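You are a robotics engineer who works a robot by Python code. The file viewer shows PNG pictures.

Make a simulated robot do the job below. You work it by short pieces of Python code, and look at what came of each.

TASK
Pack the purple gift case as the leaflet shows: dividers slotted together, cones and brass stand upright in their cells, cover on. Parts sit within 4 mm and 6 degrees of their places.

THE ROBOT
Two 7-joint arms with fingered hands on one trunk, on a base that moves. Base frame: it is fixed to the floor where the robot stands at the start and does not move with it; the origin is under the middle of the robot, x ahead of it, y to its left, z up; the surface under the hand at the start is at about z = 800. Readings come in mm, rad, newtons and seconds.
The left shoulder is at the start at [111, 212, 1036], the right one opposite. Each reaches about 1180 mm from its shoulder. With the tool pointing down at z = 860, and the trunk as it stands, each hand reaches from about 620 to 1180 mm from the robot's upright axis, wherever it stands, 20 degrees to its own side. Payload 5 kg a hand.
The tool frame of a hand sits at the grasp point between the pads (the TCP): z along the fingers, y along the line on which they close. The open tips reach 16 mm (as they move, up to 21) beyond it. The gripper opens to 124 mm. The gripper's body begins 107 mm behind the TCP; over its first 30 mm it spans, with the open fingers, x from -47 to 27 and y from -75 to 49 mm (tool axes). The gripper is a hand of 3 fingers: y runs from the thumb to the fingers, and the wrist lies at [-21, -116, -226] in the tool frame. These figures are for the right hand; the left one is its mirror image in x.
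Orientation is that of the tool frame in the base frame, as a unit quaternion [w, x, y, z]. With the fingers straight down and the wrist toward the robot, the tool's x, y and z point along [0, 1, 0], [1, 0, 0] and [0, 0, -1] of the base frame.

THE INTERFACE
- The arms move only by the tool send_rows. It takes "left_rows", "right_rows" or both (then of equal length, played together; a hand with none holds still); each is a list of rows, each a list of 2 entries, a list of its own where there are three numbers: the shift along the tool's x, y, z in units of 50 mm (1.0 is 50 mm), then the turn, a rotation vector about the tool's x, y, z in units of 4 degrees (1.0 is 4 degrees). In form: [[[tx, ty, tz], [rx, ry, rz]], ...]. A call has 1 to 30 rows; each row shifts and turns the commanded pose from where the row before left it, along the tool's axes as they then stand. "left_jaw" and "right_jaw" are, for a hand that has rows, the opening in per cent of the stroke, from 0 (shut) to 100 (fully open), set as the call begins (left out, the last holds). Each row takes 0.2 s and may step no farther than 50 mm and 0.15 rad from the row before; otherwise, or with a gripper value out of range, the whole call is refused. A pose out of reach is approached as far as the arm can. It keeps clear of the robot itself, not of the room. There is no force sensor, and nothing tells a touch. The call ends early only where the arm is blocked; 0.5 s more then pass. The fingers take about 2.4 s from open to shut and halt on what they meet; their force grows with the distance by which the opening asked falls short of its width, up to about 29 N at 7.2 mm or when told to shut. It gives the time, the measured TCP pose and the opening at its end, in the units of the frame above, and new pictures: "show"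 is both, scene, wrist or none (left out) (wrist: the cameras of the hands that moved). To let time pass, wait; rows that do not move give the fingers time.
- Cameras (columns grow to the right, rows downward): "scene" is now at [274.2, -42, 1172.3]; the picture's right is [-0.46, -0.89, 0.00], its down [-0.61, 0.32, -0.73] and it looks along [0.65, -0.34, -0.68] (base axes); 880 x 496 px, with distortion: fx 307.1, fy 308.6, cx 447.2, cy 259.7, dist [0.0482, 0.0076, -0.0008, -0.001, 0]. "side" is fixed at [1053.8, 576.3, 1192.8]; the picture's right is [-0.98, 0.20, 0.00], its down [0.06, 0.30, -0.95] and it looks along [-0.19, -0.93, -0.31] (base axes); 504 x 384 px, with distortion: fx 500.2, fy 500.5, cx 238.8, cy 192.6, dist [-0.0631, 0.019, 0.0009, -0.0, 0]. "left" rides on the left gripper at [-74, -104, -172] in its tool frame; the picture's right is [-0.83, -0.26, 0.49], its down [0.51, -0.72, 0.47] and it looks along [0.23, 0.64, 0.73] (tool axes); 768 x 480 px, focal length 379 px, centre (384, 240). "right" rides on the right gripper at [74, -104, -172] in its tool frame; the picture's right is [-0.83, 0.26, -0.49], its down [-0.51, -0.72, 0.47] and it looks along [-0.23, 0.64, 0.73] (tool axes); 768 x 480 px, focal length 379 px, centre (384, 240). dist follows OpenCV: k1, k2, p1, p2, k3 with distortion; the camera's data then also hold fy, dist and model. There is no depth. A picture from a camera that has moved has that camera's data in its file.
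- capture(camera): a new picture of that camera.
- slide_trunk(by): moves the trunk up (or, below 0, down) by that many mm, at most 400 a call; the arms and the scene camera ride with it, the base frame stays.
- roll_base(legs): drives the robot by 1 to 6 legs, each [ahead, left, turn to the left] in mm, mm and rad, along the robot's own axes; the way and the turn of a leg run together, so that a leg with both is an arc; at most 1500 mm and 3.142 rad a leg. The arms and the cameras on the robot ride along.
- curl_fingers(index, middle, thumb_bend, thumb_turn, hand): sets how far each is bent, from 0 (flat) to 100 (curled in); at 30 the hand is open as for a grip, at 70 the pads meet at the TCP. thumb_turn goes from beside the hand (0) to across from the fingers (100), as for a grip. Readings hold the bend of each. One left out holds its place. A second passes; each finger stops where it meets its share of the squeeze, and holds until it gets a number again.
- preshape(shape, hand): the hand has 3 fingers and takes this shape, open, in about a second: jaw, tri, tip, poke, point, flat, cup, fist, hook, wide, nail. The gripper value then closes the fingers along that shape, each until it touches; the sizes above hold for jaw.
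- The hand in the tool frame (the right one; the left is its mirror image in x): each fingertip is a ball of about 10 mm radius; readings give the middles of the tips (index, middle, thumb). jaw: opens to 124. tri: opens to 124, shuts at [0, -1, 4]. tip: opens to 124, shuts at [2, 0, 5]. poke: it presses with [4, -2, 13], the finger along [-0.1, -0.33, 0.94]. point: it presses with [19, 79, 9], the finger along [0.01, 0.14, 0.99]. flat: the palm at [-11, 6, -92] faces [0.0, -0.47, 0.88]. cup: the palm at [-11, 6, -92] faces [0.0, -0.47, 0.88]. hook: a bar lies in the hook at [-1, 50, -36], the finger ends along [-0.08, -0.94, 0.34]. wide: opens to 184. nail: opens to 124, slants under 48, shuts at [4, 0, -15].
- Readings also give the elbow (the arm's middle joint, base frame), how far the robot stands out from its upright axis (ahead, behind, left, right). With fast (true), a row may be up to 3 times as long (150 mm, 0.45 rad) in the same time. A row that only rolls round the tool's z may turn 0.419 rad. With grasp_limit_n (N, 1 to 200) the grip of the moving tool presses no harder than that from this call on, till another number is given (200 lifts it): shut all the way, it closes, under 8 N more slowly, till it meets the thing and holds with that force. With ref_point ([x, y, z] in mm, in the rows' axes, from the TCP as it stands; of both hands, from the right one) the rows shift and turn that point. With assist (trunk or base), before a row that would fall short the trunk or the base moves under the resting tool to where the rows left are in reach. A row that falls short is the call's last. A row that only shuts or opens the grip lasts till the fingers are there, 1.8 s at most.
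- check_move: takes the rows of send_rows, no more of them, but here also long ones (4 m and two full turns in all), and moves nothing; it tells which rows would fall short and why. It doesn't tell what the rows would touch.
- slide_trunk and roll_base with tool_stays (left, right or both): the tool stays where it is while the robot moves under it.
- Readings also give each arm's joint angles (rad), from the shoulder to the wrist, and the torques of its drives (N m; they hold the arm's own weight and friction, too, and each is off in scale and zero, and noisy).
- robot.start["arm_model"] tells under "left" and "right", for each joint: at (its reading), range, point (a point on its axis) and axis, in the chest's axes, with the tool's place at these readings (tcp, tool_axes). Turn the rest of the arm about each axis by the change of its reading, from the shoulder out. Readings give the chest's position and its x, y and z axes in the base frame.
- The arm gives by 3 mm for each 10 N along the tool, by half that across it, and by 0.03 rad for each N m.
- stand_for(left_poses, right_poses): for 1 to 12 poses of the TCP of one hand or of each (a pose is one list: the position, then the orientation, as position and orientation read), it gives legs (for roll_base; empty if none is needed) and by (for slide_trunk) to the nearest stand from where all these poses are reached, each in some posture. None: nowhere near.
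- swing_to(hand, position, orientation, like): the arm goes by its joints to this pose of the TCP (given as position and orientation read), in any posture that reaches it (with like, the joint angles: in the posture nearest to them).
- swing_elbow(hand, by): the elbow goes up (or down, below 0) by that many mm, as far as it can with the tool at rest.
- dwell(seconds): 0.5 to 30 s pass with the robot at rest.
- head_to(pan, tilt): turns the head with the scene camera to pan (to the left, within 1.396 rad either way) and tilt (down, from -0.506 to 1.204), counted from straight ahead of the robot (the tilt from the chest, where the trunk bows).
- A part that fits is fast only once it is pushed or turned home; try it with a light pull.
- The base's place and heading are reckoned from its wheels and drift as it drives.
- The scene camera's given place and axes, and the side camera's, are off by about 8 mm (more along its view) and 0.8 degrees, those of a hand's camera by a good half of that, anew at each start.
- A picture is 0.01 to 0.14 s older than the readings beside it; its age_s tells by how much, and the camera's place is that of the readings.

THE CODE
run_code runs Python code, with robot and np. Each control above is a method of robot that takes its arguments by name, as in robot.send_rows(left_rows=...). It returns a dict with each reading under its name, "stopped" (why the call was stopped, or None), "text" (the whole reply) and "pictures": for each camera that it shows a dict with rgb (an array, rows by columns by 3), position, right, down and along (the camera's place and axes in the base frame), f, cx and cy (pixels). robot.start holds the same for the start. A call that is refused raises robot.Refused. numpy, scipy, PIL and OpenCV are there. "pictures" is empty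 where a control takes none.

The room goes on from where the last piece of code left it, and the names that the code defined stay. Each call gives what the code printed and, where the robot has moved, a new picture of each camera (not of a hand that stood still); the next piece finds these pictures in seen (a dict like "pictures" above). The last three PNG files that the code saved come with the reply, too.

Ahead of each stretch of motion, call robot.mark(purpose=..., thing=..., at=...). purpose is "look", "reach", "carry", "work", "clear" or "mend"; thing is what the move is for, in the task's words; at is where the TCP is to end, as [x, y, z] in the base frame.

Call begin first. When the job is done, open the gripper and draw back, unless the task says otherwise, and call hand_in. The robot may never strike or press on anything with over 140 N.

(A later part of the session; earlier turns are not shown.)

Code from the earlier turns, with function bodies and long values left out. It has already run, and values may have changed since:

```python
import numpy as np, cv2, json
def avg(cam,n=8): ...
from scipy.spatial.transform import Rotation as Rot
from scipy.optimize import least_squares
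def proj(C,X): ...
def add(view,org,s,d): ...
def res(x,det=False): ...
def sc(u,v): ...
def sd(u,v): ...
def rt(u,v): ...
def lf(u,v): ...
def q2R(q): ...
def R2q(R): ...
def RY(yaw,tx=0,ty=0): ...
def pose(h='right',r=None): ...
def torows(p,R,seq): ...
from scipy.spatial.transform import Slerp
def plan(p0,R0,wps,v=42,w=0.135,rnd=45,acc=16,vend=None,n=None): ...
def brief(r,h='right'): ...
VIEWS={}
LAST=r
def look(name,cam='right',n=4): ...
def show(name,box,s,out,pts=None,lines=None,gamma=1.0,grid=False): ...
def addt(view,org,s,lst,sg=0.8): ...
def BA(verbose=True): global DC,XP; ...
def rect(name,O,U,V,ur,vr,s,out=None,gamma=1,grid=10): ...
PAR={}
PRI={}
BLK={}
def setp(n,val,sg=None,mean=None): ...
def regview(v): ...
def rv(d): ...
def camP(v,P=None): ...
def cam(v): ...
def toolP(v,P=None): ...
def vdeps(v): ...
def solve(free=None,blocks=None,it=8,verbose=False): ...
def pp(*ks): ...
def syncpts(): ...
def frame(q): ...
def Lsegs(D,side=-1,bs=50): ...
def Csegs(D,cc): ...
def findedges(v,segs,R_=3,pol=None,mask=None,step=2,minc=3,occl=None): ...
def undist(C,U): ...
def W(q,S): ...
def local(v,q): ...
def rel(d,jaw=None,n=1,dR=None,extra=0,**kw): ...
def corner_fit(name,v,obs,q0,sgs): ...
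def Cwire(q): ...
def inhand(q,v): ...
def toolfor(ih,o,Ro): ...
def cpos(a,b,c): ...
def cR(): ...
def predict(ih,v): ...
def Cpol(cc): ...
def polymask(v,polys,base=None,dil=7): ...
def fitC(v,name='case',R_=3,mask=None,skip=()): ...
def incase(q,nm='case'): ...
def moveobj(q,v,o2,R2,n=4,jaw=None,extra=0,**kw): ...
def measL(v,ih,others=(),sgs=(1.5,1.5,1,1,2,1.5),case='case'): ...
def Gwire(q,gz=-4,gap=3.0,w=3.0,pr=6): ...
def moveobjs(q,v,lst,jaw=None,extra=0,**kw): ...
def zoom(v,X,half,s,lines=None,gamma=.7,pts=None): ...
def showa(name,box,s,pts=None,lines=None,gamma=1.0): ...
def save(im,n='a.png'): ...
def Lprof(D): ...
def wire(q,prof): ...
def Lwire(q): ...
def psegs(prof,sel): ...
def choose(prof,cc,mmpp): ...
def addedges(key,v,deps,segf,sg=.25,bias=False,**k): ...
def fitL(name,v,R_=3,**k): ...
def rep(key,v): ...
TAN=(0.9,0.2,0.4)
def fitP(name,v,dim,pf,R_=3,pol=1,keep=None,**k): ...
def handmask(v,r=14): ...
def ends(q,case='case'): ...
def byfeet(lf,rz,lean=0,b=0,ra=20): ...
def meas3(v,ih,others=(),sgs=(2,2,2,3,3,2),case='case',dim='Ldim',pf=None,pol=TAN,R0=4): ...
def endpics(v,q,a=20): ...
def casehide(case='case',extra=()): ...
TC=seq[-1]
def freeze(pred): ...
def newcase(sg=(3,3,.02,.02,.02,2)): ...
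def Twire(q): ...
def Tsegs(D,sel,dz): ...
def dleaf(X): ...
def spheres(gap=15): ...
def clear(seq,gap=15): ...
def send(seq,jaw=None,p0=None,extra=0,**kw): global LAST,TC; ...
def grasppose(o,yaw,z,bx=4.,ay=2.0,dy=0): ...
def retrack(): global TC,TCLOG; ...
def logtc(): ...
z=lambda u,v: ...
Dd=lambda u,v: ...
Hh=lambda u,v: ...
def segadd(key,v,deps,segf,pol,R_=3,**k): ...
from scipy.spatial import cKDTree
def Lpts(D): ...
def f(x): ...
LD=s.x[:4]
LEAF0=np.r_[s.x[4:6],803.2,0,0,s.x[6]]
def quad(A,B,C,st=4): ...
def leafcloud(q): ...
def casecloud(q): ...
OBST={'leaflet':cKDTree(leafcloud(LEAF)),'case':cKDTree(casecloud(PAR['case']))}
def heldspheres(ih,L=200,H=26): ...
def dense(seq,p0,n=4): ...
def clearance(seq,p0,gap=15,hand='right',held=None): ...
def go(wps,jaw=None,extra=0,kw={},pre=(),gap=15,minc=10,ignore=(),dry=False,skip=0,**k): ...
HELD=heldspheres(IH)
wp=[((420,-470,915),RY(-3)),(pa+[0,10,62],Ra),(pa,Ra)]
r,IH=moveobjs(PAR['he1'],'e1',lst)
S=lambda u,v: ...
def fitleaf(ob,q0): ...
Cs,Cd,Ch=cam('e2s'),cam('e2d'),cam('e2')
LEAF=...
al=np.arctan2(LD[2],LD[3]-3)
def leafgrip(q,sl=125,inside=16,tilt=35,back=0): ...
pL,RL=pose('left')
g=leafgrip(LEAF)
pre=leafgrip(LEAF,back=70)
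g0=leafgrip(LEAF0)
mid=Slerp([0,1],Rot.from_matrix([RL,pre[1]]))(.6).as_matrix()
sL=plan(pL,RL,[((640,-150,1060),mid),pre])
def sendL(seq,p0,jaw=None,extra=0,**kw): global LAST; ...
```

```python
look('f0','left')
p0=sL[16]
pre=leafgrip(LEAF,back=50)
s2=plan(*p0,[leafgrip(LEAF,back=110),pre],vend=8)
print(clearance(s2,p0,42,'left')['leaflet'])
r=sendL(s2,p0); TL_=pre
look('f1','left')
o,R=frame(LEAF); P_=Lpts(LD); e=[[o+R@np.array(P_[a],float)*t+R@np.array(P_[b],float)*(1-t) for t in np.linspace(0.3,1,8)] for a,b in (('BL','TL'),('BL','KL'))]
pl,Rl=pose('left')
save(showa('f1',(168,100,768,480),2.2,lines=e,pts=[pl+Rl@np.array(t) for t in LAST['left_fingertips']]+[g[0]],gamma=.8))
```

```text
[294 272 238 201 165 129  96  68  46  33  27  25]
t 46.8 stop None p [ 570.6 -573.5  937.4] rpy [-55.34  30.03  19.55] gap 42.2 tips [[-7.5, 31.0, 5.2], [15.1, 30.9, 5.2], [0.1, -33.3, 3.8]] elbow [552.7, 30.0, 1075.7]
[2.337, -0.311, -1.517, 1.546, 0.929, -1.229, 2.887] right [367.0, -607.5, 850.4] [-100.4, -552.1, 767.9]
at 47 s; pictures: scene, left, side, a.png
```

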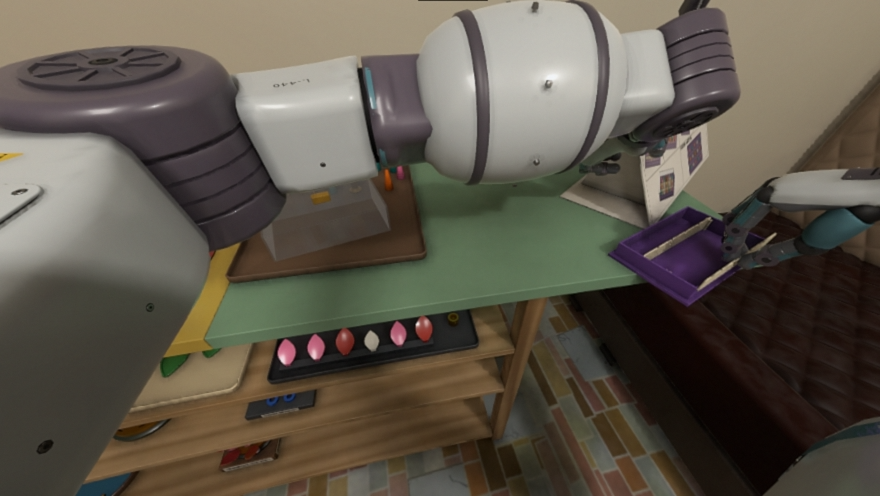

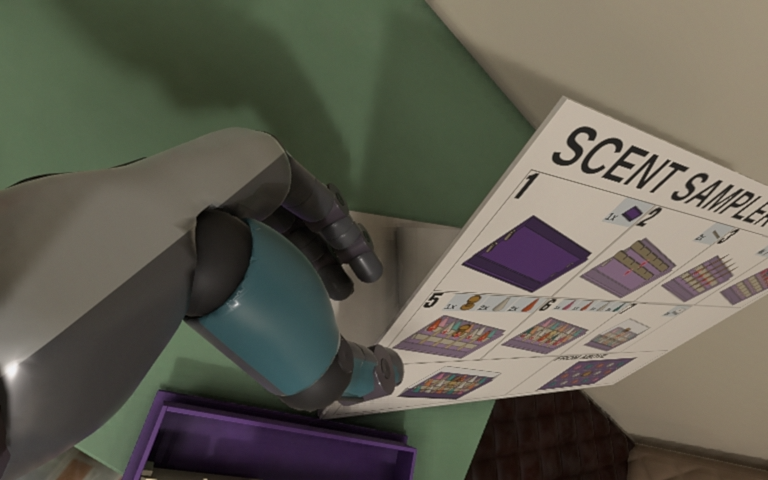

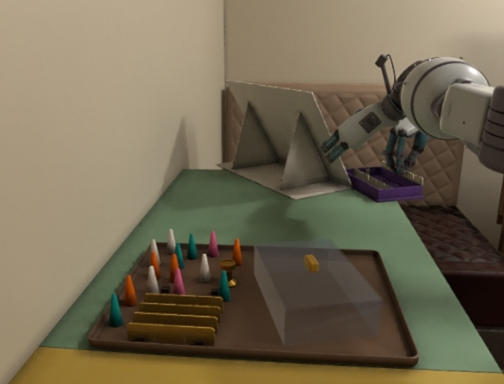

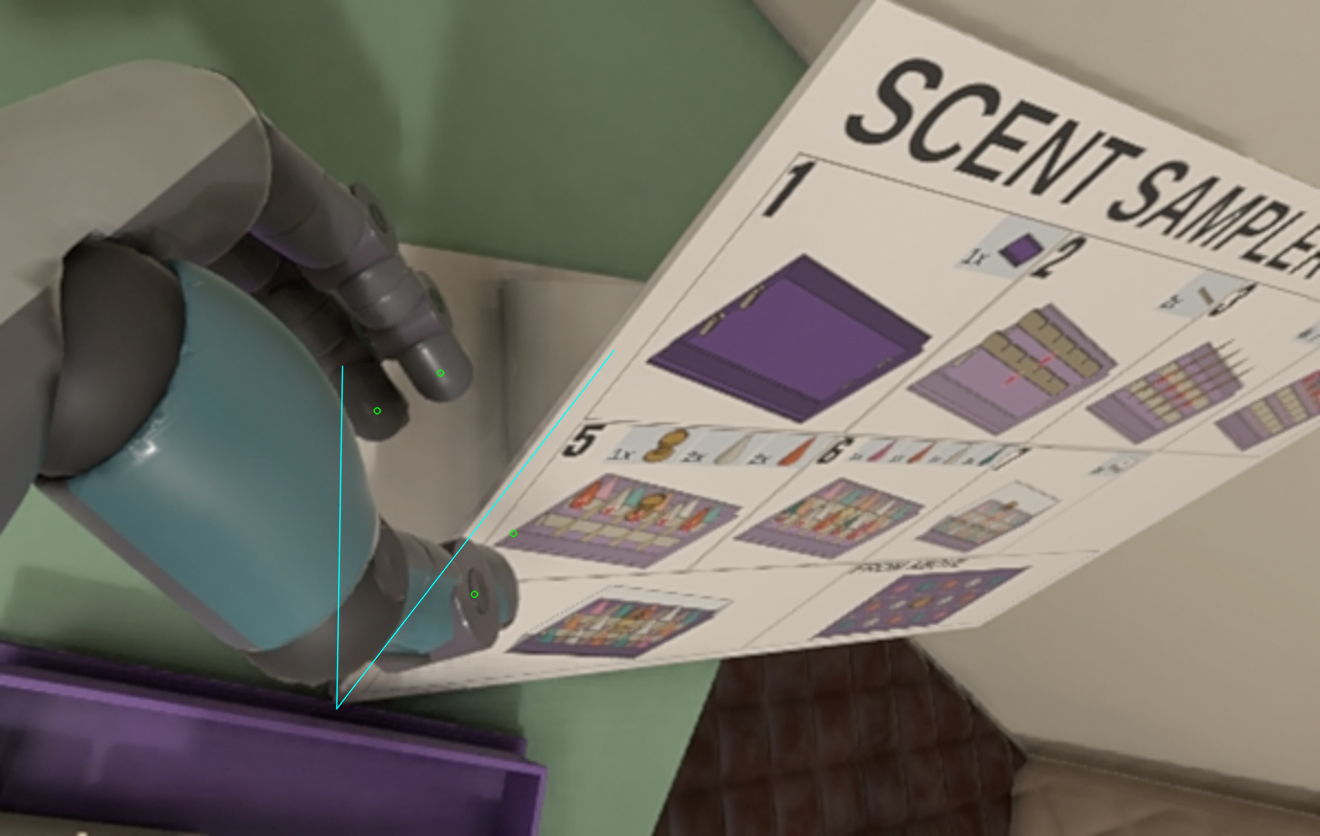

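```python
p0=pose('left'); g=leafgrip(LEAF,inside=20); g=(g[0]+g[1][:,1]*1.0,g[1]); g0=leafgrip(LEAF0,inside=20)
robot.mark(purpose='mend',thing='leaflet',at=list(g[0]))
r=sendL(plan(*p0,[g],v=20,acc=8,vend=5),p0,jaw=22)
r=sendL([g],g,jaw=0,extra=2,grasp_limit_n=25)
d=g0[0]-g[0]; Ls=np.linalg.norm(d); th0=69.5; tot=LEAF[5]-LEAF0[5]
def pull(u):
    th=2*np.degrees(np.arctan(np.tan(np.radians(th0/2))*np.exp(-u*Ls/398))); th1=2*np.degrees(np.arctan(np.tan(np.radians(th0/2))*np.exp(-Ls/398)))
    return g[0]+d*u,rv([0,0,-tot*(th0-th)/(th0-th1)])@g[1]
robot.mark(purpose='mend',thing='leaflet',at=list(g0[0]))
us=np.cumsum([4,9,15,20,22,22,20,14,6])/Ls
r=sendL([pull(u) for u in us],g); u1=us[-1]
look('f2','left'); look('f2s','scene'); look('f2d','side')
```

```text
t 48.3 stop None p [ 570.1 -616.9  913.3] rpy [-55.07  29.98  19.43] gap 26.4 tips [[-8.3, 22.7, 4.6], [15.2, 23.2, 5.3], [-0.3, -23.0, 5.0]] elbow [535.5, -7.9, 1060.2]
[2.3, -0.403, -1.548, 1.414, 0.906, -1.183, 2.862] right [366.9, -607.4, 850.4] [-100.4, -549.6, 772.2]
t 50.0 stop None p [ 570.  -617.7  913.8] rpy [-55.16  29.91  19.44] gap 0.2 tips [[-6.7, 5.8, 3.7], [14.4, 7.0, 4.8], [-0.2, -10.1, 2.6]] elbow [535.5, -12.2, 1064.4]
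[2.3, -0.405, -1.548, 1.412, 0.904, -1.185, 2.862] right [367.1, -607.6, 850.2] [-100.8, -549.4, 767.5]
t 52.3 stop None p [ 659.8 -519.9  913.2] rpy [-55.24  29.83   2.78] gap 0.0 tips [[-6.7, 5.8, 3.7], [14.4, 7.0, 4.8], [-0.2, -10.1, 2.6]] elbow [581.7, 114.4, 1046.3]
[2.262, -0.126, -1.52, 1.47, 1.143, -0.93, 2.344] right [367.0, -607.5, 850.2] [-98.8, -550.1, 771.6]
at 52 s; pictures: scene, left, side
```

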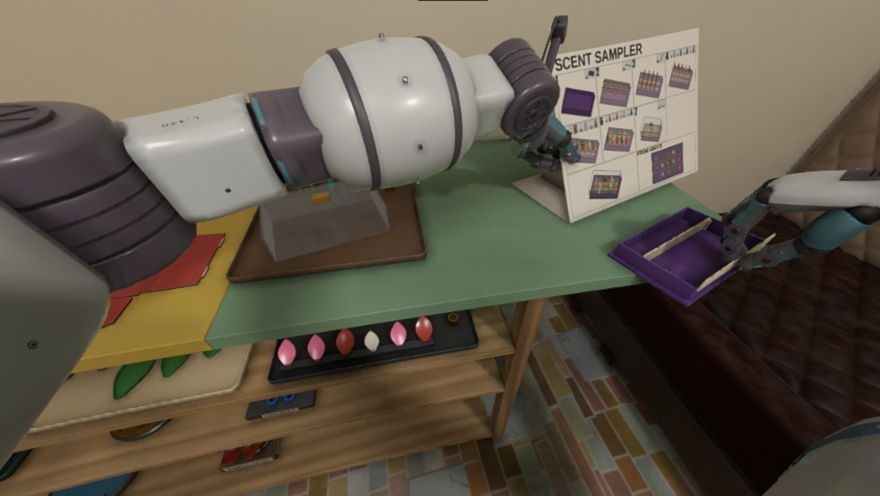

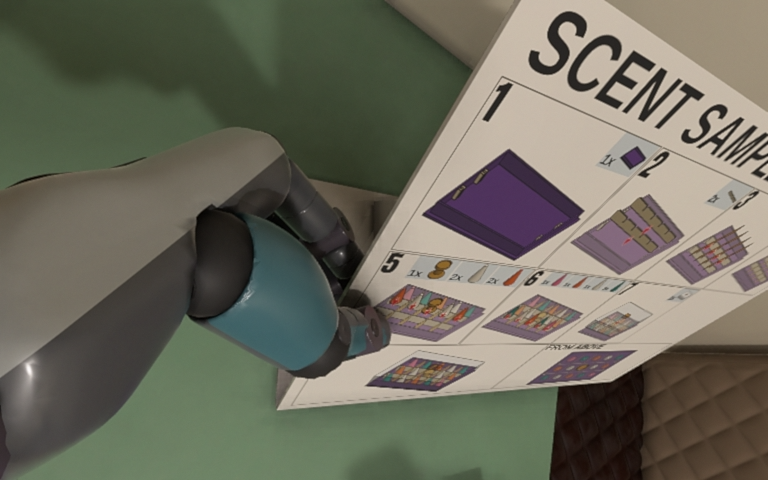

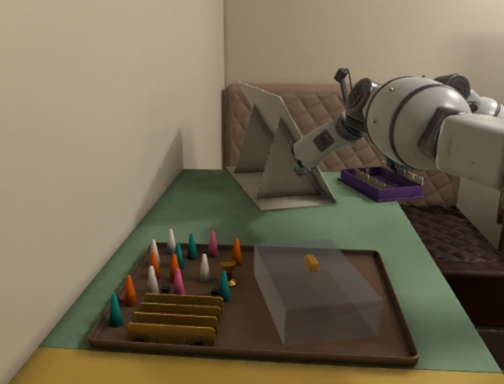

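```python
Cs,Cd=cam('f2s'),cam('f2d')
q=fitleaf([(Cs,'TR',(699.5,28.5)),(Cs,'BR',(697.5,170.5)),(Cs,'BL',(569,222.5)),(Cs,'KL',(512,183)),(Cd,'KL',(258,209)),(Cd,'BL',(336,203.5))],np.r_[595,-520,803,0,0,3])
steps=np.array([6,14,22,26,28,28,28,26,20,12,5.]); steps*=(1-u1)*Ls/steps.sum()
us=u1+np.cumsum(steps)/Ls
r=sendL([pull(u) for u in us],pull(u1))
look('f3','left'); look('f3s','scene'); look('f3d','side')
o,R=frame(LEAF0); P_=Lpts(LD); ol=[[o+R@np.array(P_[k],float) for k in ks] for ks in (('BL','TL','TR','BR','BL','KL','KR','BR'),)]
save(showa('f3s',(380,20,820,320),3,lines=ol),'a.png')
```

```text
[ 598.16 -504.13  802.55    0.02    0.14    1.34] [ 0.05 -0.22  0.06  0.38  0.21 -0.45 -0.47 -1.09  2.03  0.68 -0.55 -0.16 -0.73  0.04  0.28]
t 55.0 stop None p [ 802.6 -368.5  914.3] rpy [-55.14  29.92 -17.48] gap 0.0 tips [[-6.7, 5.8, 3.7], [14.4, 7.0, 4.8], [-0.2, -10.1, 2.6]] elbow [588.1, 206.2, 998.1]
[2.145, 0.059, -1.335, 1.189, 1.689, -0.997, 1.293] right [367.1, -607.5, 850.3] [-100.1, -549.2, 772.5]
at 55 s; pictures: scene, left, side, a.png
```

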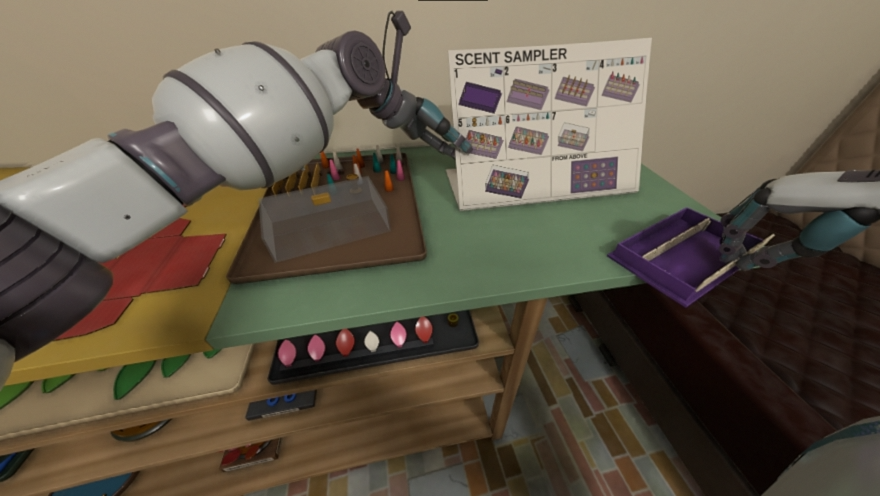

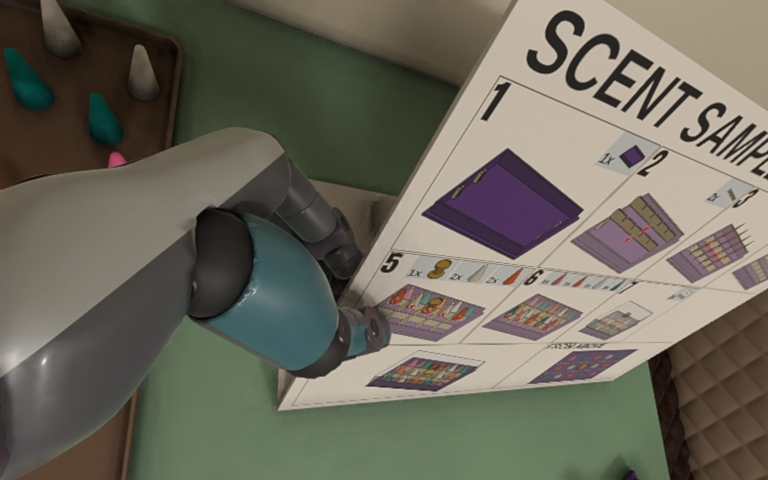

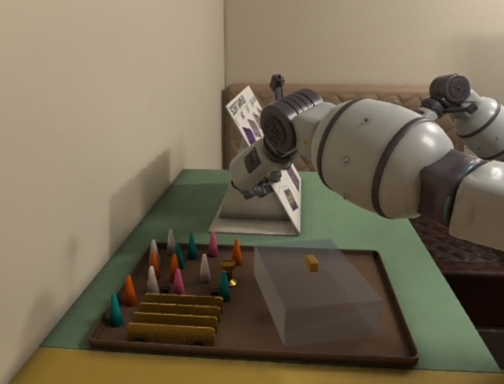

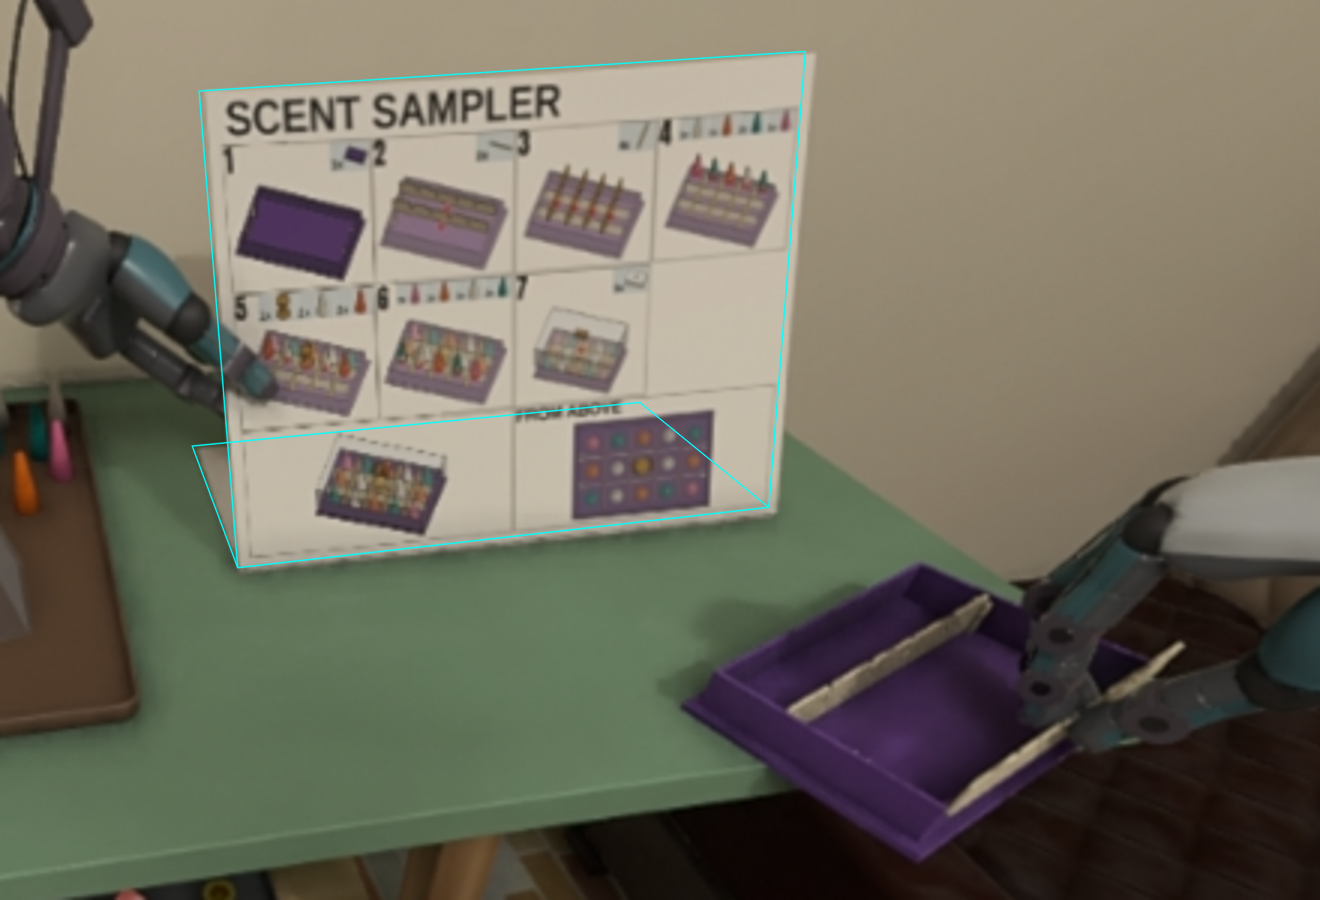

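```python
p0=pull(1.0); back=(p0[0]-p0[1][:,2]*60,p0[1]); park=(np.array([700.,380,1090]),RY(10))
mid=Slerp([0,1],Rot.from_matrix([p0[1],park[1]]))(.3).as_matrix()
sq=[p0,p0]+plan(*p0,[back,((730,-130,1060),mid),park],acc=10)
OBST['leaflet']=cKDTree(leafcloud(LEAF0))
print(len(sq),clearance(sq,p0,30,'left')['leaflet'][:10])
robot.mark(purpose='clear',thing='leaflet',at=list(park[0]))
r=sendL(sq,p0,jaw=30)
look('f4s','scene'); look('f4d','side'); look('f4')
Cs,Cd=cam('f4s'),cam('f4d')
save(showa('f4s',(430,20,670,230),5,lines=ol),'a.png')
```

```text
26 [ 12  12  12  11  12  14  31  65 103 143]
t 61.9 stop None p [ 700.1  380.2 1090.7] rpy [-0.01 -0.16  9.82] gap 37.1 tips [[-7.9, 27.6, 5.7], [15.0, 27.7, 4.6], [0.0, -28.6, 2.7]] elbow [292.1, 650.3, 1112.2]
[2.588, 1.22, -1.347, 1.963, 1.377, -1.627, 0.867] right [367.0, -607.6, 850.3] [-101.2, -550.4, 769.8]
at 62 s; pictures: scene, left, side, a.png
```

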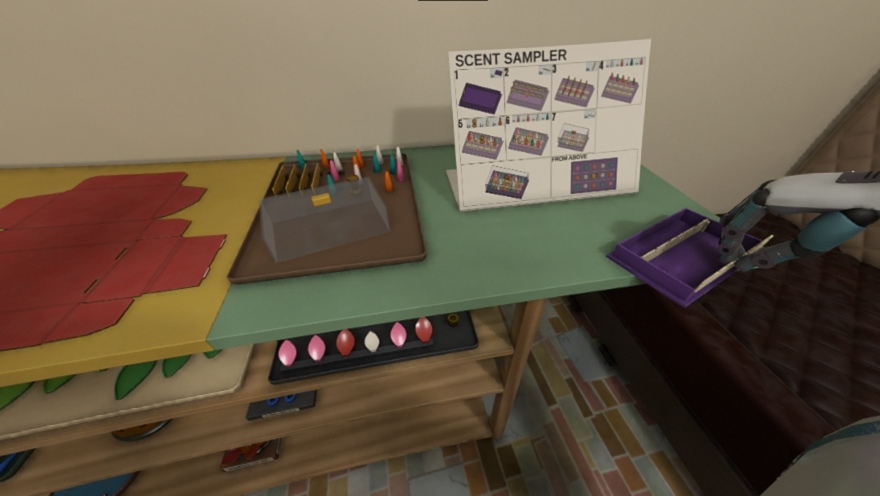

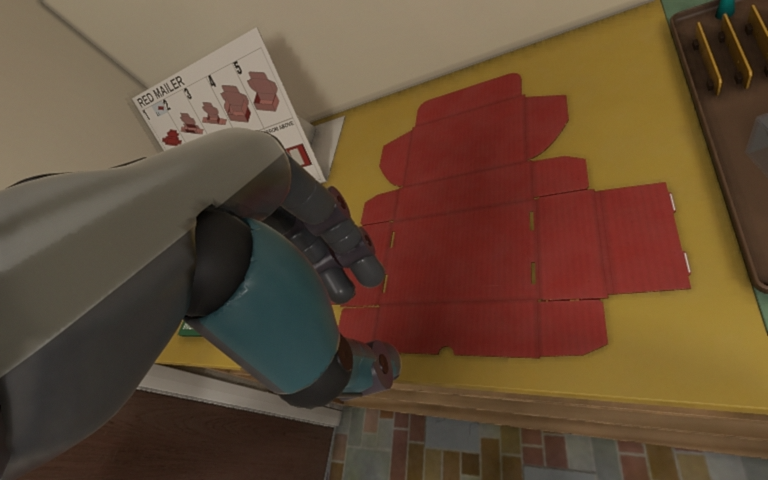

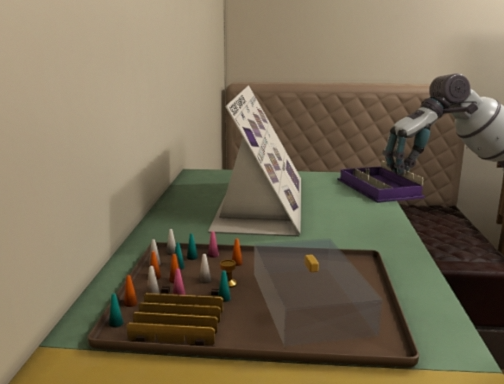

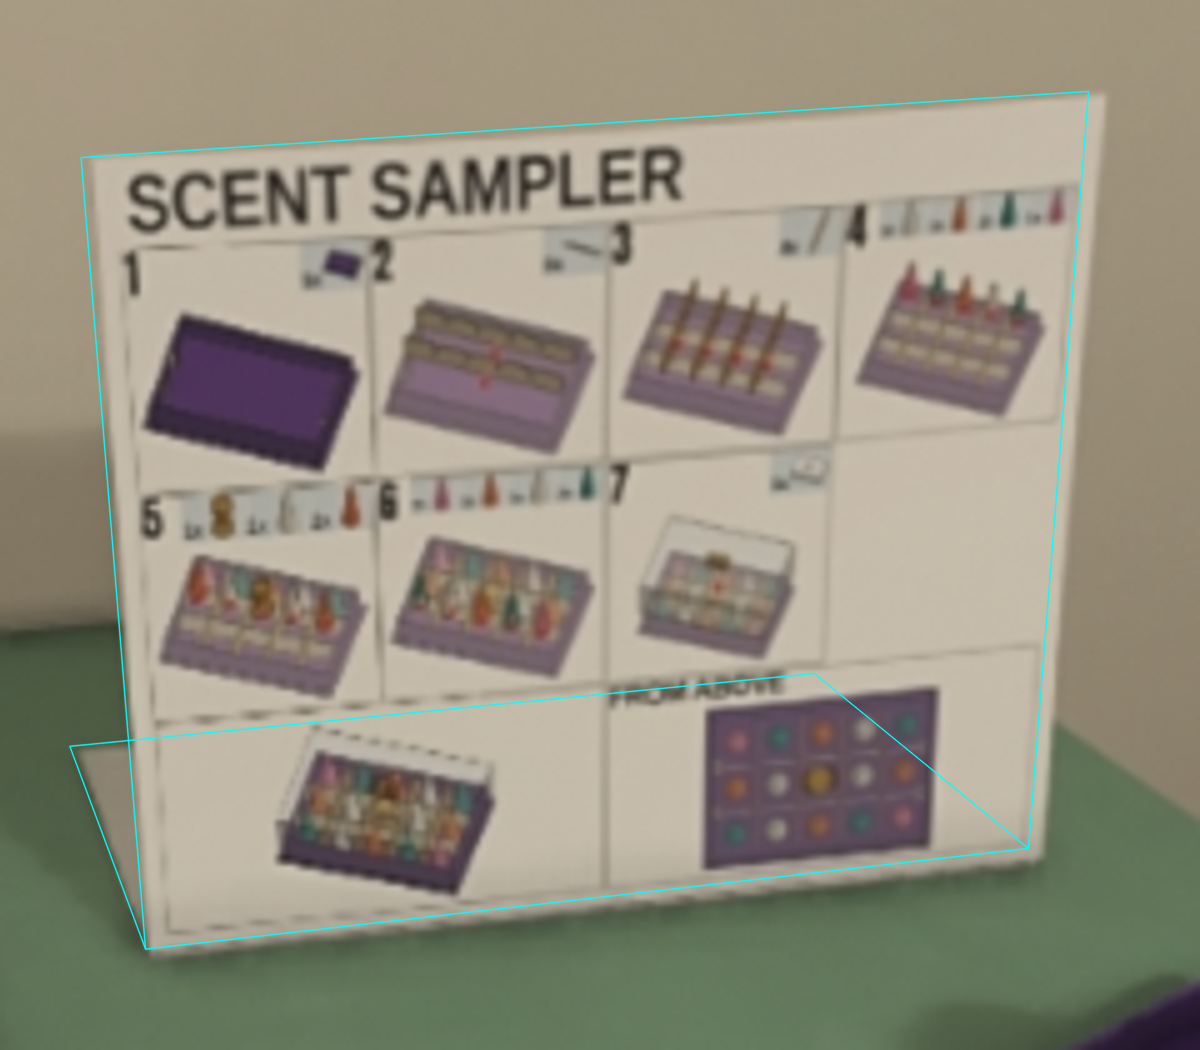

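```python
S=lambda u,v:np.array([430+u/5,20+v/5])
LEAF=fitleaf([(Cs,'TL',S(90,158)),(Cs,'TR',S(1107,94)),(Cs,'BR',S(1044,855)),(Cs,'BL',S(150,950)),(Cs,'KL',S(73,747)),(Cd,'KL',(209.5,231.5)),(Cd,'BL',(301,234.5))],LEAF0); print(LEAF-LEAF0)
OBST['leaflet']=cKDTree(leafcloud(LEAF))
c0=PAR['case'].copy(); c1=np.r_[543,-569,c0[2],0,0,-10]
def carried(u,pose_):
    q=c0+(c1-c0)*u; o0,R0=frame(c0); o1,R1=frame(q); G=R1@R0.T
    return o1+G@(pose_[0]-o0),G@pose_[1]
steps=np.array([3,7,11,14,15,15,15,14,11,7,3.]); us=np.cumsum(steps)/steps.sum()
seq=[carried(u,TC) for u in us]
print(clearance(seq,TC,0,held=HELD)['leaflet'])
robot.mark(purpose='mend',thing='purple gift case',at=list(seq[-1][0]))
r=send(seq); logtc()
newcase(); PAR['case']=c1.copy(); PRI['case']=(c1.copy(),np.array([15,15,.02,.02,.02,4]))
look('g0'); look('g0s','scene'); VIEWS['g0s']['with']='g0'
save(showa('g0',(130,80,640,460),3,gamma=.75,lines=Cwire(PAR['case'])[:3]),'a.png')
```

```text
[ 743.58 -329.6   803.53   -0.02    0.12  -18.05] [-0.18  0.06 -0.05 -0.15 -0.49  0.2  -0.19  0.35  0.79  0.26 -0.08 -0.66  0.03 -0.52 -0.23 -0.04  0.23]
[-2.87 -0.12  0.33 -0.02  0.12 -0.7 ]
[231 226 218 208 197 186 175 165 157 152 150]
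t 64.3 stop None p [ 481.1 -555.1  849.4] rpy [-1.   -8.01 -6.67] gap 0.0 tips [[8.6, 8.9, 4.5], [-16.3, 7.5, 4.2], [0.0, -9.0, 2.6]] elbow [-33.0, -613.5, 817.1]
   reading-cmd [-0.25 -1.7  -0.96] [-0.08 -0.01 -0.1 ]
at 64 s; pictures: scene, right, side, a.png
```

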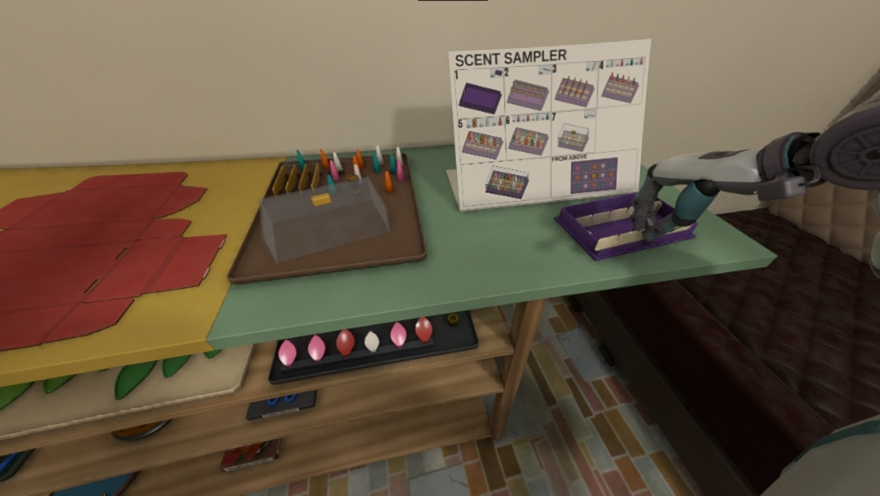

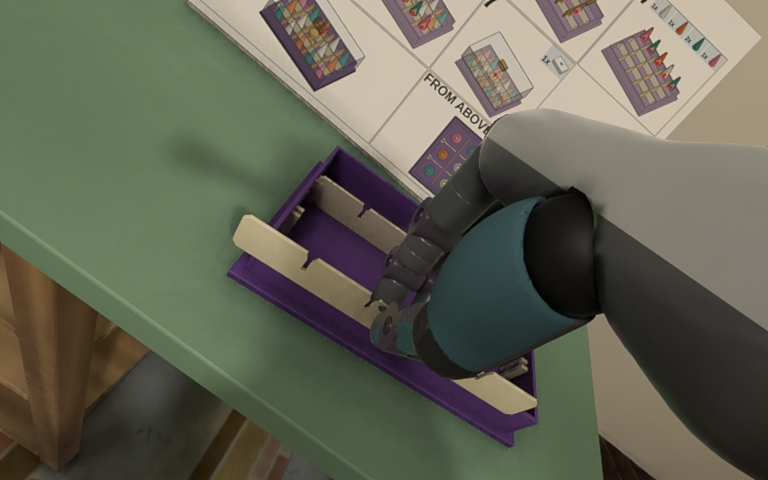

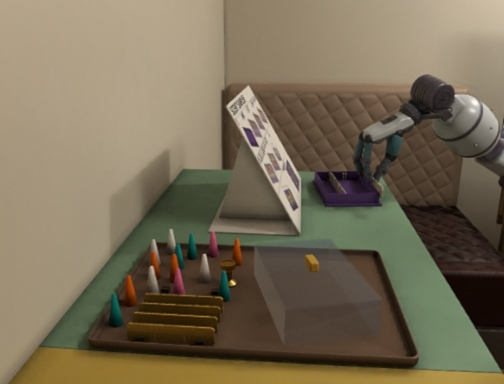

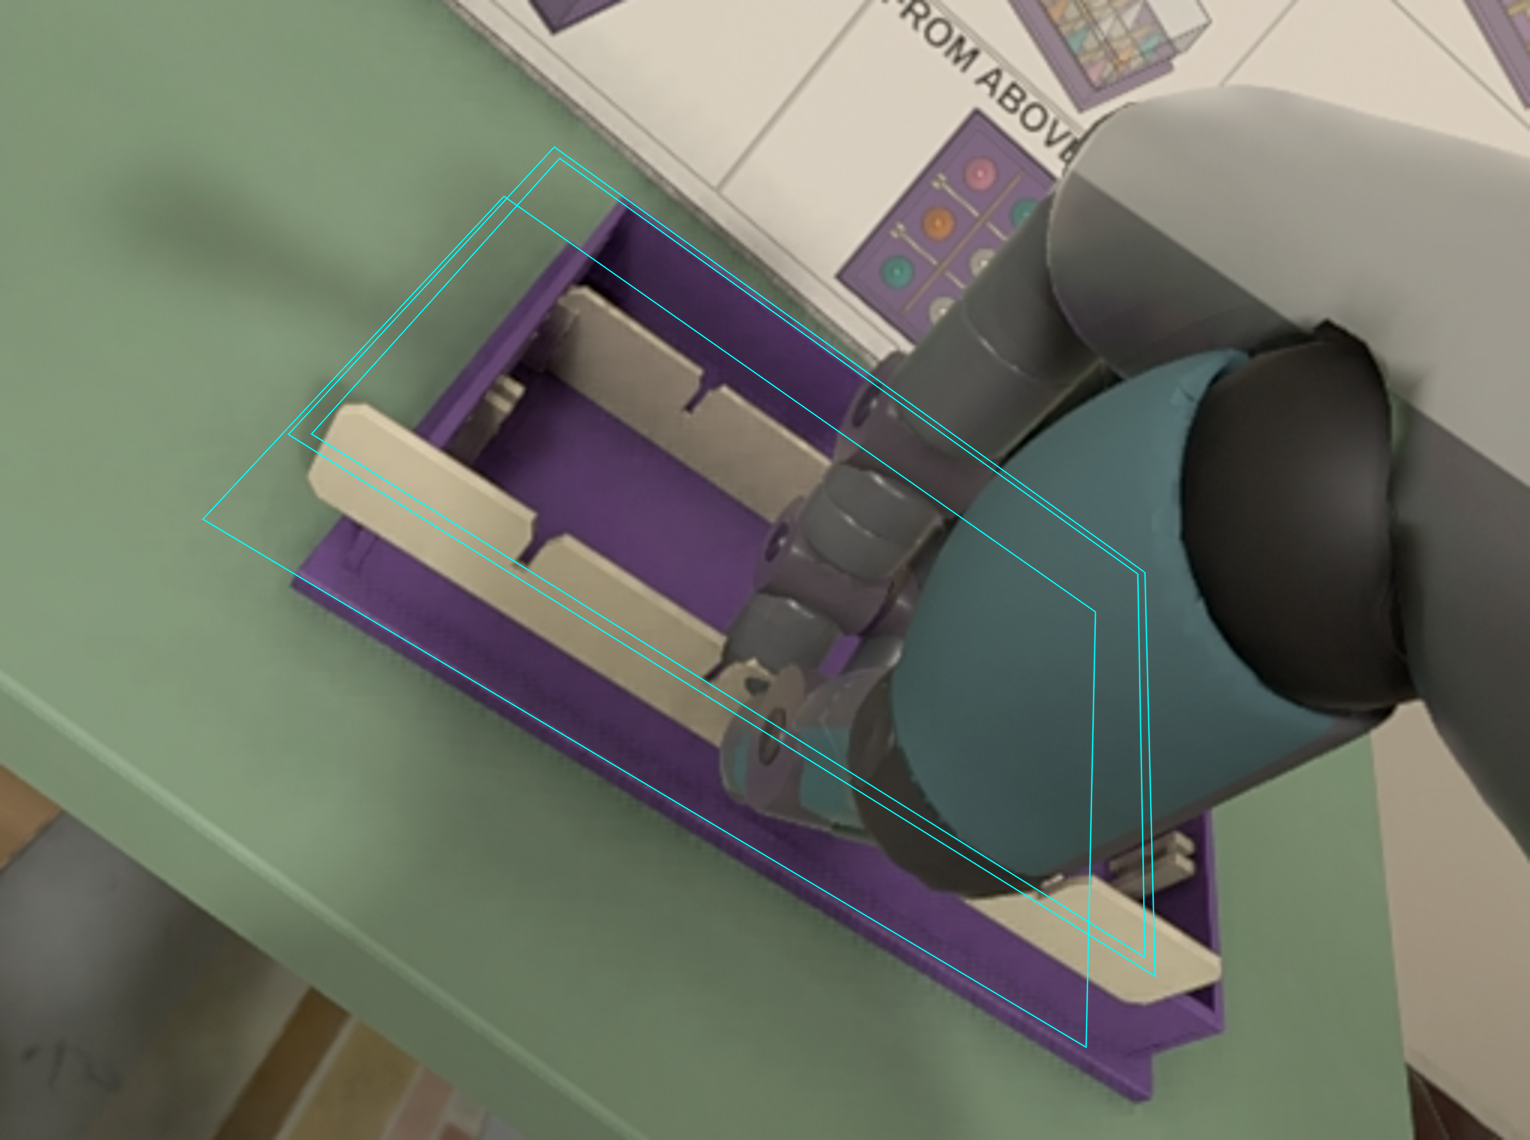

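```python
PAR['case'][:3]=cpos(0,-22,0); PRI['case']=(PAR['case'].copy(),np.array([15,15,.02,.02,.02,4]))
qh=predict(IH,'g0'); setp('hg0',qh,[3,3,2,2,4,3])
for R_ in (8,4,2):
    fitC('g0',R_=R_,mask=polymask('g0',[Lwire(qh)])); fitC('g0s',R_=3,skip=(2,3,9,1,8,6),mask=handmask('g0s')); fitL('hg0','g0',min(R_,4),pol=TAN); solve(free=['case','v:g0','v:g0s','hg0'])
rep('case','g0'); rep('case','g0s'); pp('case','v:g0'); ends(PAR['hg0']); OBST['case']=cKDTree(casecloud(PAR['case']))
IH=inhand(PAR['hg0'],'g0'); HELD=heldspheres(IH)
i0=incase(PAR['hg0'])
wp=[toolfor(IH,cpos(i0[0]-3,i0[1],30),cR()@rv([0,-3,0])),toolfor(IH,cpos(-55,15,42),cR()@rv([0,-2,0])),toolfor(IH,cpos(-20,0,42),cR()),toolfor(IH,cpos(-20,0,30),cR())]
robot.mark(purpose='carry',thing='long divider',at=list(wp[-1][0]))
r=go(wp,gap=0,v=18,acc=8,vend=3,ignore=('case',),rnd=12); logtc()
def back1(): return Lwire(np.r_[cpos(20,0,0),0,0,PAR['case'][5]])
q=meas3('g1',IH,others=[back1()]); ends(q); endpics('g1',q,-20)
```

```text
Traceback (most recent call last):
  File "code58", line 5, in <module>
    fitC('g0',R_=R_,mask=polymask('g0',[Lwire(qh)])); fitC('g0s',R_=3,skip=(2,3,9,1,8,6),mask=handmask('g0s')); fitL('hg0','g0',min(R_,4),pol=TAN); solve(free=['case','v:g0','v:g0s','hg0'])
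                                                                                              ~~~~~~~~^^^^^^^
  File "code30", line 17, in handmask
    p,R=toolP(v); polys=[]
        ~~~~~^^^
  File "code13", line 27, in toolP
    P=P or PAR; V=VIEWS[v]; e=P['v:'+v]
                              ~^^^^^^^^
KeyError: 'v:g0s'
at 64 s; pictures: none, as the robot has not moved
```

```python
def look(name,cam='right',n=4):
    p=avg(cam,n); VIEWS[name]=dict(cam=cam,p=p,r={k:v for k,v in LAST.items() if k!='pictures'}); PAR.pop('v:'+name,None); regview(name); return p
regview('g0s')
for R_ in (8,4,2):
    fitC('g0',R_=R_,mask=polymask('g0',[Lwire(qh)])); fitC('g0s',R_=3,skip=(2,3,9,1,8,6),mask=handmask('g0s')); fitL('hg0','g0',min(R_,4),pol=TAN); solve(free=['case','v:g0','v:g0s','hg0'])
rep('case','g0'); rep('case','g0s'); pp('case','v:g0'); ends(PAR['hg0']); OBST['case']=cKDTree(casecloud(PAR['case']))
IH=inhand(PAR['hg0'],'g0'); HELD=heldspheres(IH)
i0=incase(PAR['hg0'])
wp=[toolfor(IH,cpos(i0[0]-3,i0[1],34),cR()@rv([0,-3,0])),toolfor(IH,cpos(-58,17,43),cR()@rv([0,-2,0])),toolfor(IH,cpos(-20,0,43),cR()),toolfor(IH,cpos(-20,0,30),cR())]
robot.mark(purpose='carry',thing='long divider',at=list(wp[-1][0]))
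assert abs(i0[0]+66)<4
r=go(wp,gap=0,v=18,acc=8,vend=3,ignore=('case',),rnd=12); logtc()
def back1(): return Lwire(np.r_[cpos(20,0,0),0,0,PAR['case'][5]])
q=meas3('g1',IH,others=[back1()]); ends(q); endpics('g1',q,-20)
```

```text
case g0 0:0.24(40) 2:0.05(40) 3:0.00(50) 5:-0.10(51) 6:-0.22(12) 7:-0.16(14) 8:0.65(6) 9:0.00(10) 10:0.46(127)
case g0s 0:-0.00(29) 5:0.04(28) 10:0.00(39)
case [ 537.11 -588.22  832.79   -0.     -0.    -10.76] ± [0.58 0.58 0.02 0.02 0.02 0.16]
v:g0 [ 0.2   0.05 -0.64  0.14  0.15 -0.03] ± [0.56 0.56 0.15 0.09 0.07 0.16]
in case [-63.66  16.13  18.47  -0.39  -1.38  -0.14] left foot [-62.8  111.95  -8.03] right foot [-63.28 -80.04  -6.73]
rows 9 {'leaflet': 114, 'case': 0, 'wall': 430}
t 66.5 stop None p [ 519.9 -578.   860.5] rpy [-0.34 -6.6  -6.8 ] gap 0.0 tips [[8.6, 8.9, 4.5], [-16.3, 7.5, 4.2], [0.0, -9.0, 2.6]] elbow [-1.4, -637.8, 845.8]
   reading-cmd [-1.21  1.01  0.23] [ 0.09 -0.05 -0.16]
case g1 0:0.19(54) 2:0.03(52) 3:0.03(52) 6:-0.03(168) 7:-0.08(24) 8:0.18(172) 9:-0.02(24) 10:0.28(141)
hg1 g1 0:0.42(1) 1:0.00(18) 16:0.08(1) 17:-0.25(3) 19:-0.09(39) 20:-0.30(2) 21:0.09(5) 22:0.45(1) 23:0.09(5) 24:-1.17(2) 25:-0.02(42) 26:0.10(2) 27:-0.13(11) 29:0.02(96) 31:-0.01(15)
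hg1 g1s 19:0.14(1) 25:0.08(8) 27:-0.44(3) 29:-0.09(23)
hg1 g1d 27:0.25(2) 29:0.02(7)
v:g1 [-1.16 -1.95  0.26 -0.23 -0.13 -0.04] ± [0.05 0.08 0.08 0.07 0.05 0.04]
v:g1d [-1.78  0.06 -0.51  0.    0.   -0.  ] ± [0.43 0.86 0.35 0.   0.   0.  ]
inhand [-5.61 -0.59 -0.99] sd [0.09 0.09 0.11 0.08 0.17 0.05]
in case [-19.91  -0.94  28.94   0.36  -1.89   0.54] left foot [-19.97  95.22   3.68] right foot [-18.14 -96.77   2.51]
at 67 s; pictures: scene, right, side, a.png
```

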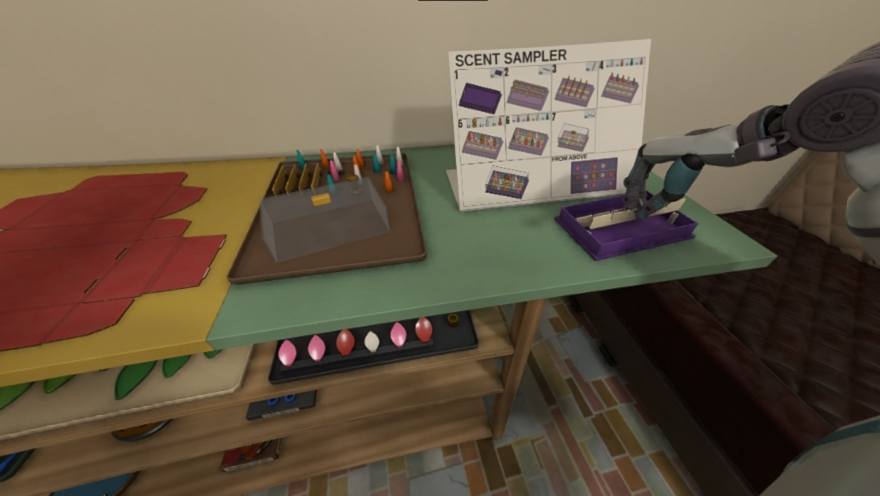

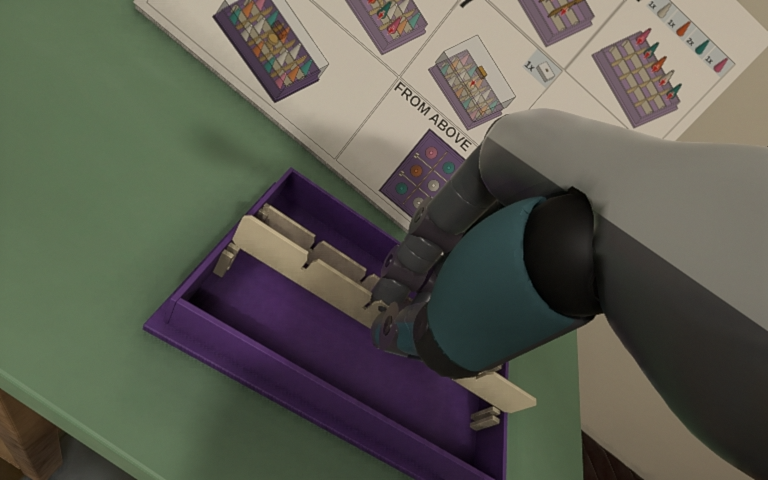

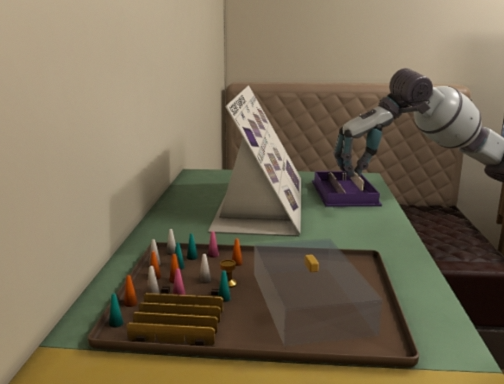

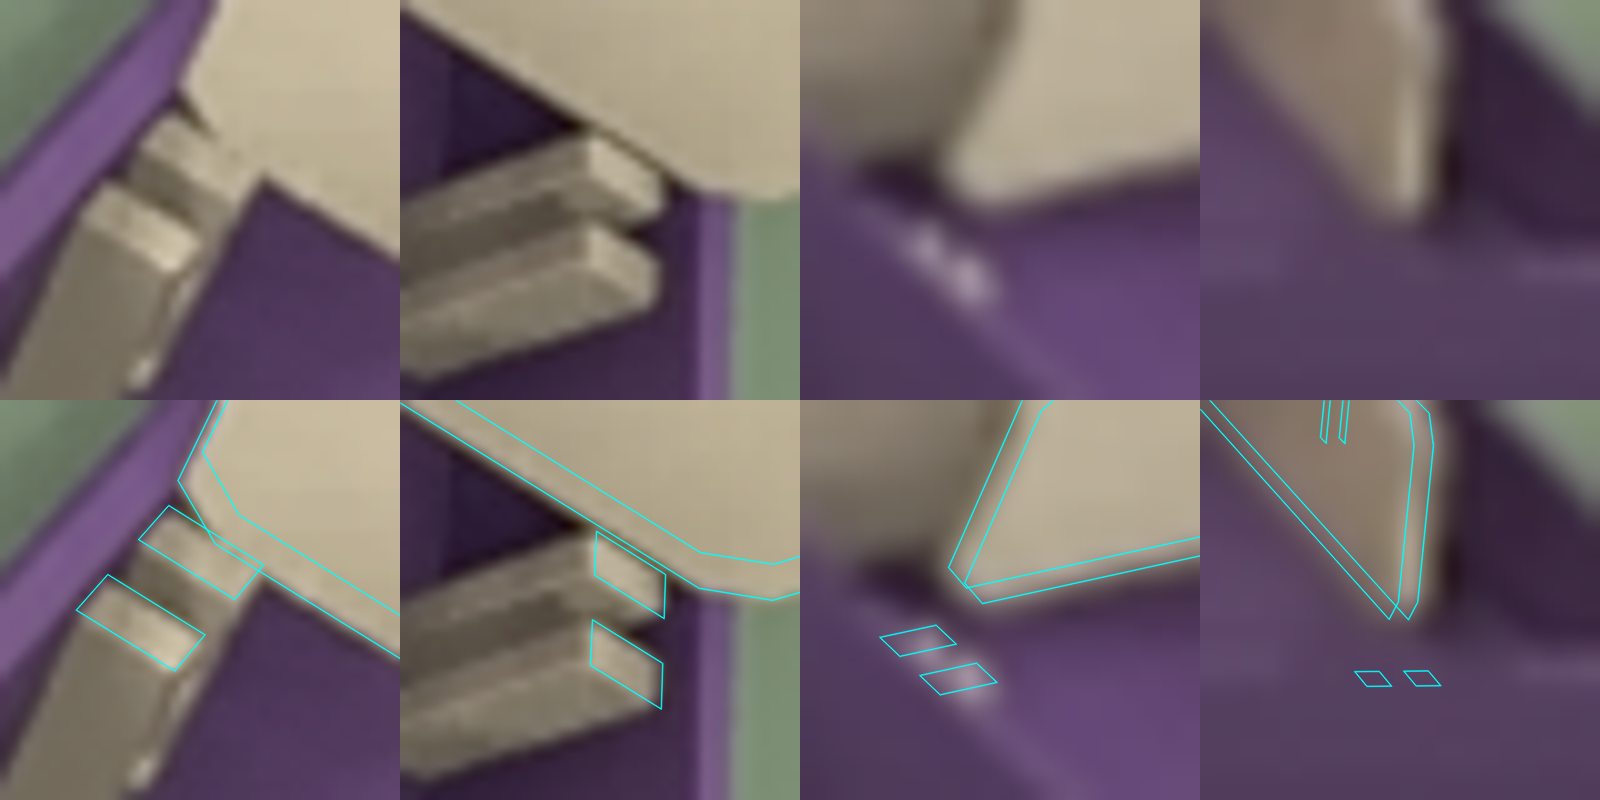

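```python
PRI['Cdim']=(np.array([126,206,3,26,138,218,3,40.]),np.array([.3,.3,.2,1,1,1,.5,.1]))
PRI['Ldim']=(np.array([199.3,26,2.4,40,2.8,6,13.3,3,4.2]),np.array([.5,.3,.2,.05,.3,.5,1,.3,1]))
freeze(lambda k:k[1][:2] in('e0','e2') or (k[1][:2]=='e1' and k[1]!='e1') or k[0] in('hc3',))
for k in list(PRI):
    if k.startswith('case'): PRI[k]=(np.r_[PRI[k][0][:2],832.8,0,0,PRI[k][0][5]],np.array([15,15,5,.05,.05,4]))
cs_=[k for k in PAR if k.startswith('case') and any(k in b[0] for b in BLK.values())]
BLK[('casez','',0)]=(cs_,lambda P,cs_=cs_:np.array([(P[k][2]-P[cs_[0]][2])/.03 for k in cs_[1:]]))
import time; t0=time.time(); solve(it=6); print(time.time()-t0)
pp('Cdim','Ldim','case','bias:right','cam:right','cam:side','cam:scene','v:g1','L2')
for k in [('case','g1'),('hg1','g1'),('hg1','g1s'),('hg1','g1d')]: rep(*k)
ends(PAR['hg1']); ends(PAR['hb7'],'case2')
```

```text
4.275438547134399
Cdim [125.69 205.58   2.87  27.47 137.61 217.53   2.92  40.  ] ± [0.12 0.19 0.02 0.36 0.15 0.2  0.36 0.1 ]
Ldim [199.31  26.03   2.23  40.03   2.7    6.43  13.49   3.14   4.52] ± [0.19 0.14 0.09 0.04 0.08 0.2  0.08 0.05 0.28]
case [ 538.42 -587.18  832.67   -0.07   -0.01  -10.73] ± [0.48 0.48 0.41 0.04 0.05 0.12]
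bias:right [-0.06] ± [0.07]
cam:right [-2.82  3.5   4.03 -0.13 -0.06  0.07] ± [0.38 0.39 0.47 0.08 0.08 0.08]
cam:side [-2.35  1.93 -2.81  0.7  -0.34  0.26] ± [1.7  1.13 1.83 0.06 0.07 0.09]
cam:scene [  6.16   2.57 -19.54   0.08   0.23   0.37] ± [1.   0.97 1.   0.11 0.12 0.11]
v:g1 [-0.33 -1.08  0.65 -0.08  0.02  0.06] ± [0.39 0.4  0.23 0.1  0.09 0.11]
L2 [682.24 -96.05 830.19  -0.05  -0.   -17.82] ± [0.48 0.47 0.51 0.04 0.05 0.08]
case g1 0:0.10(54) 2:0.08(52) 3:0.02(52) 6:0.08(168) 7:-0.11(24) 8:0.06(172) 9:-0.10(24) 10:0.01(141)
hg1 g1 0:0.28(1) 1:0.00(18) 16:-0.01(1) 17:-0.11(3) 19:-0.07(39) 20:-0.19(2) 21:-0.01(5) 22:0.36(1) 23:0.12(5) 24:-0.92(2) 25:0.01(42) 26:0.11(2) 27:-0.09(11) 29:-0.01(96) 31:-0.02(15)
hg1 g1s 19:0.04(1) 25:-0.03(8) 27:-0.16(3) 29:0.00(23)
hg1 g1d 27:0.15(2) 29:0.02(7)
in case [-20.    -1.04  29.11   0.43  -1.76   0.52] left foot [-20.08  95.15   3.8 ] right foot [-18.32 -96.84   2.39]
in case [19.75 -0.32  0.2   0.03 -0.06 -0.07] left foot [ 19.89  95.7  -25.78] right foot [ 19.66 -96.3  -25.88]
at 67 s; pictures: none, as the robot has not moved
```

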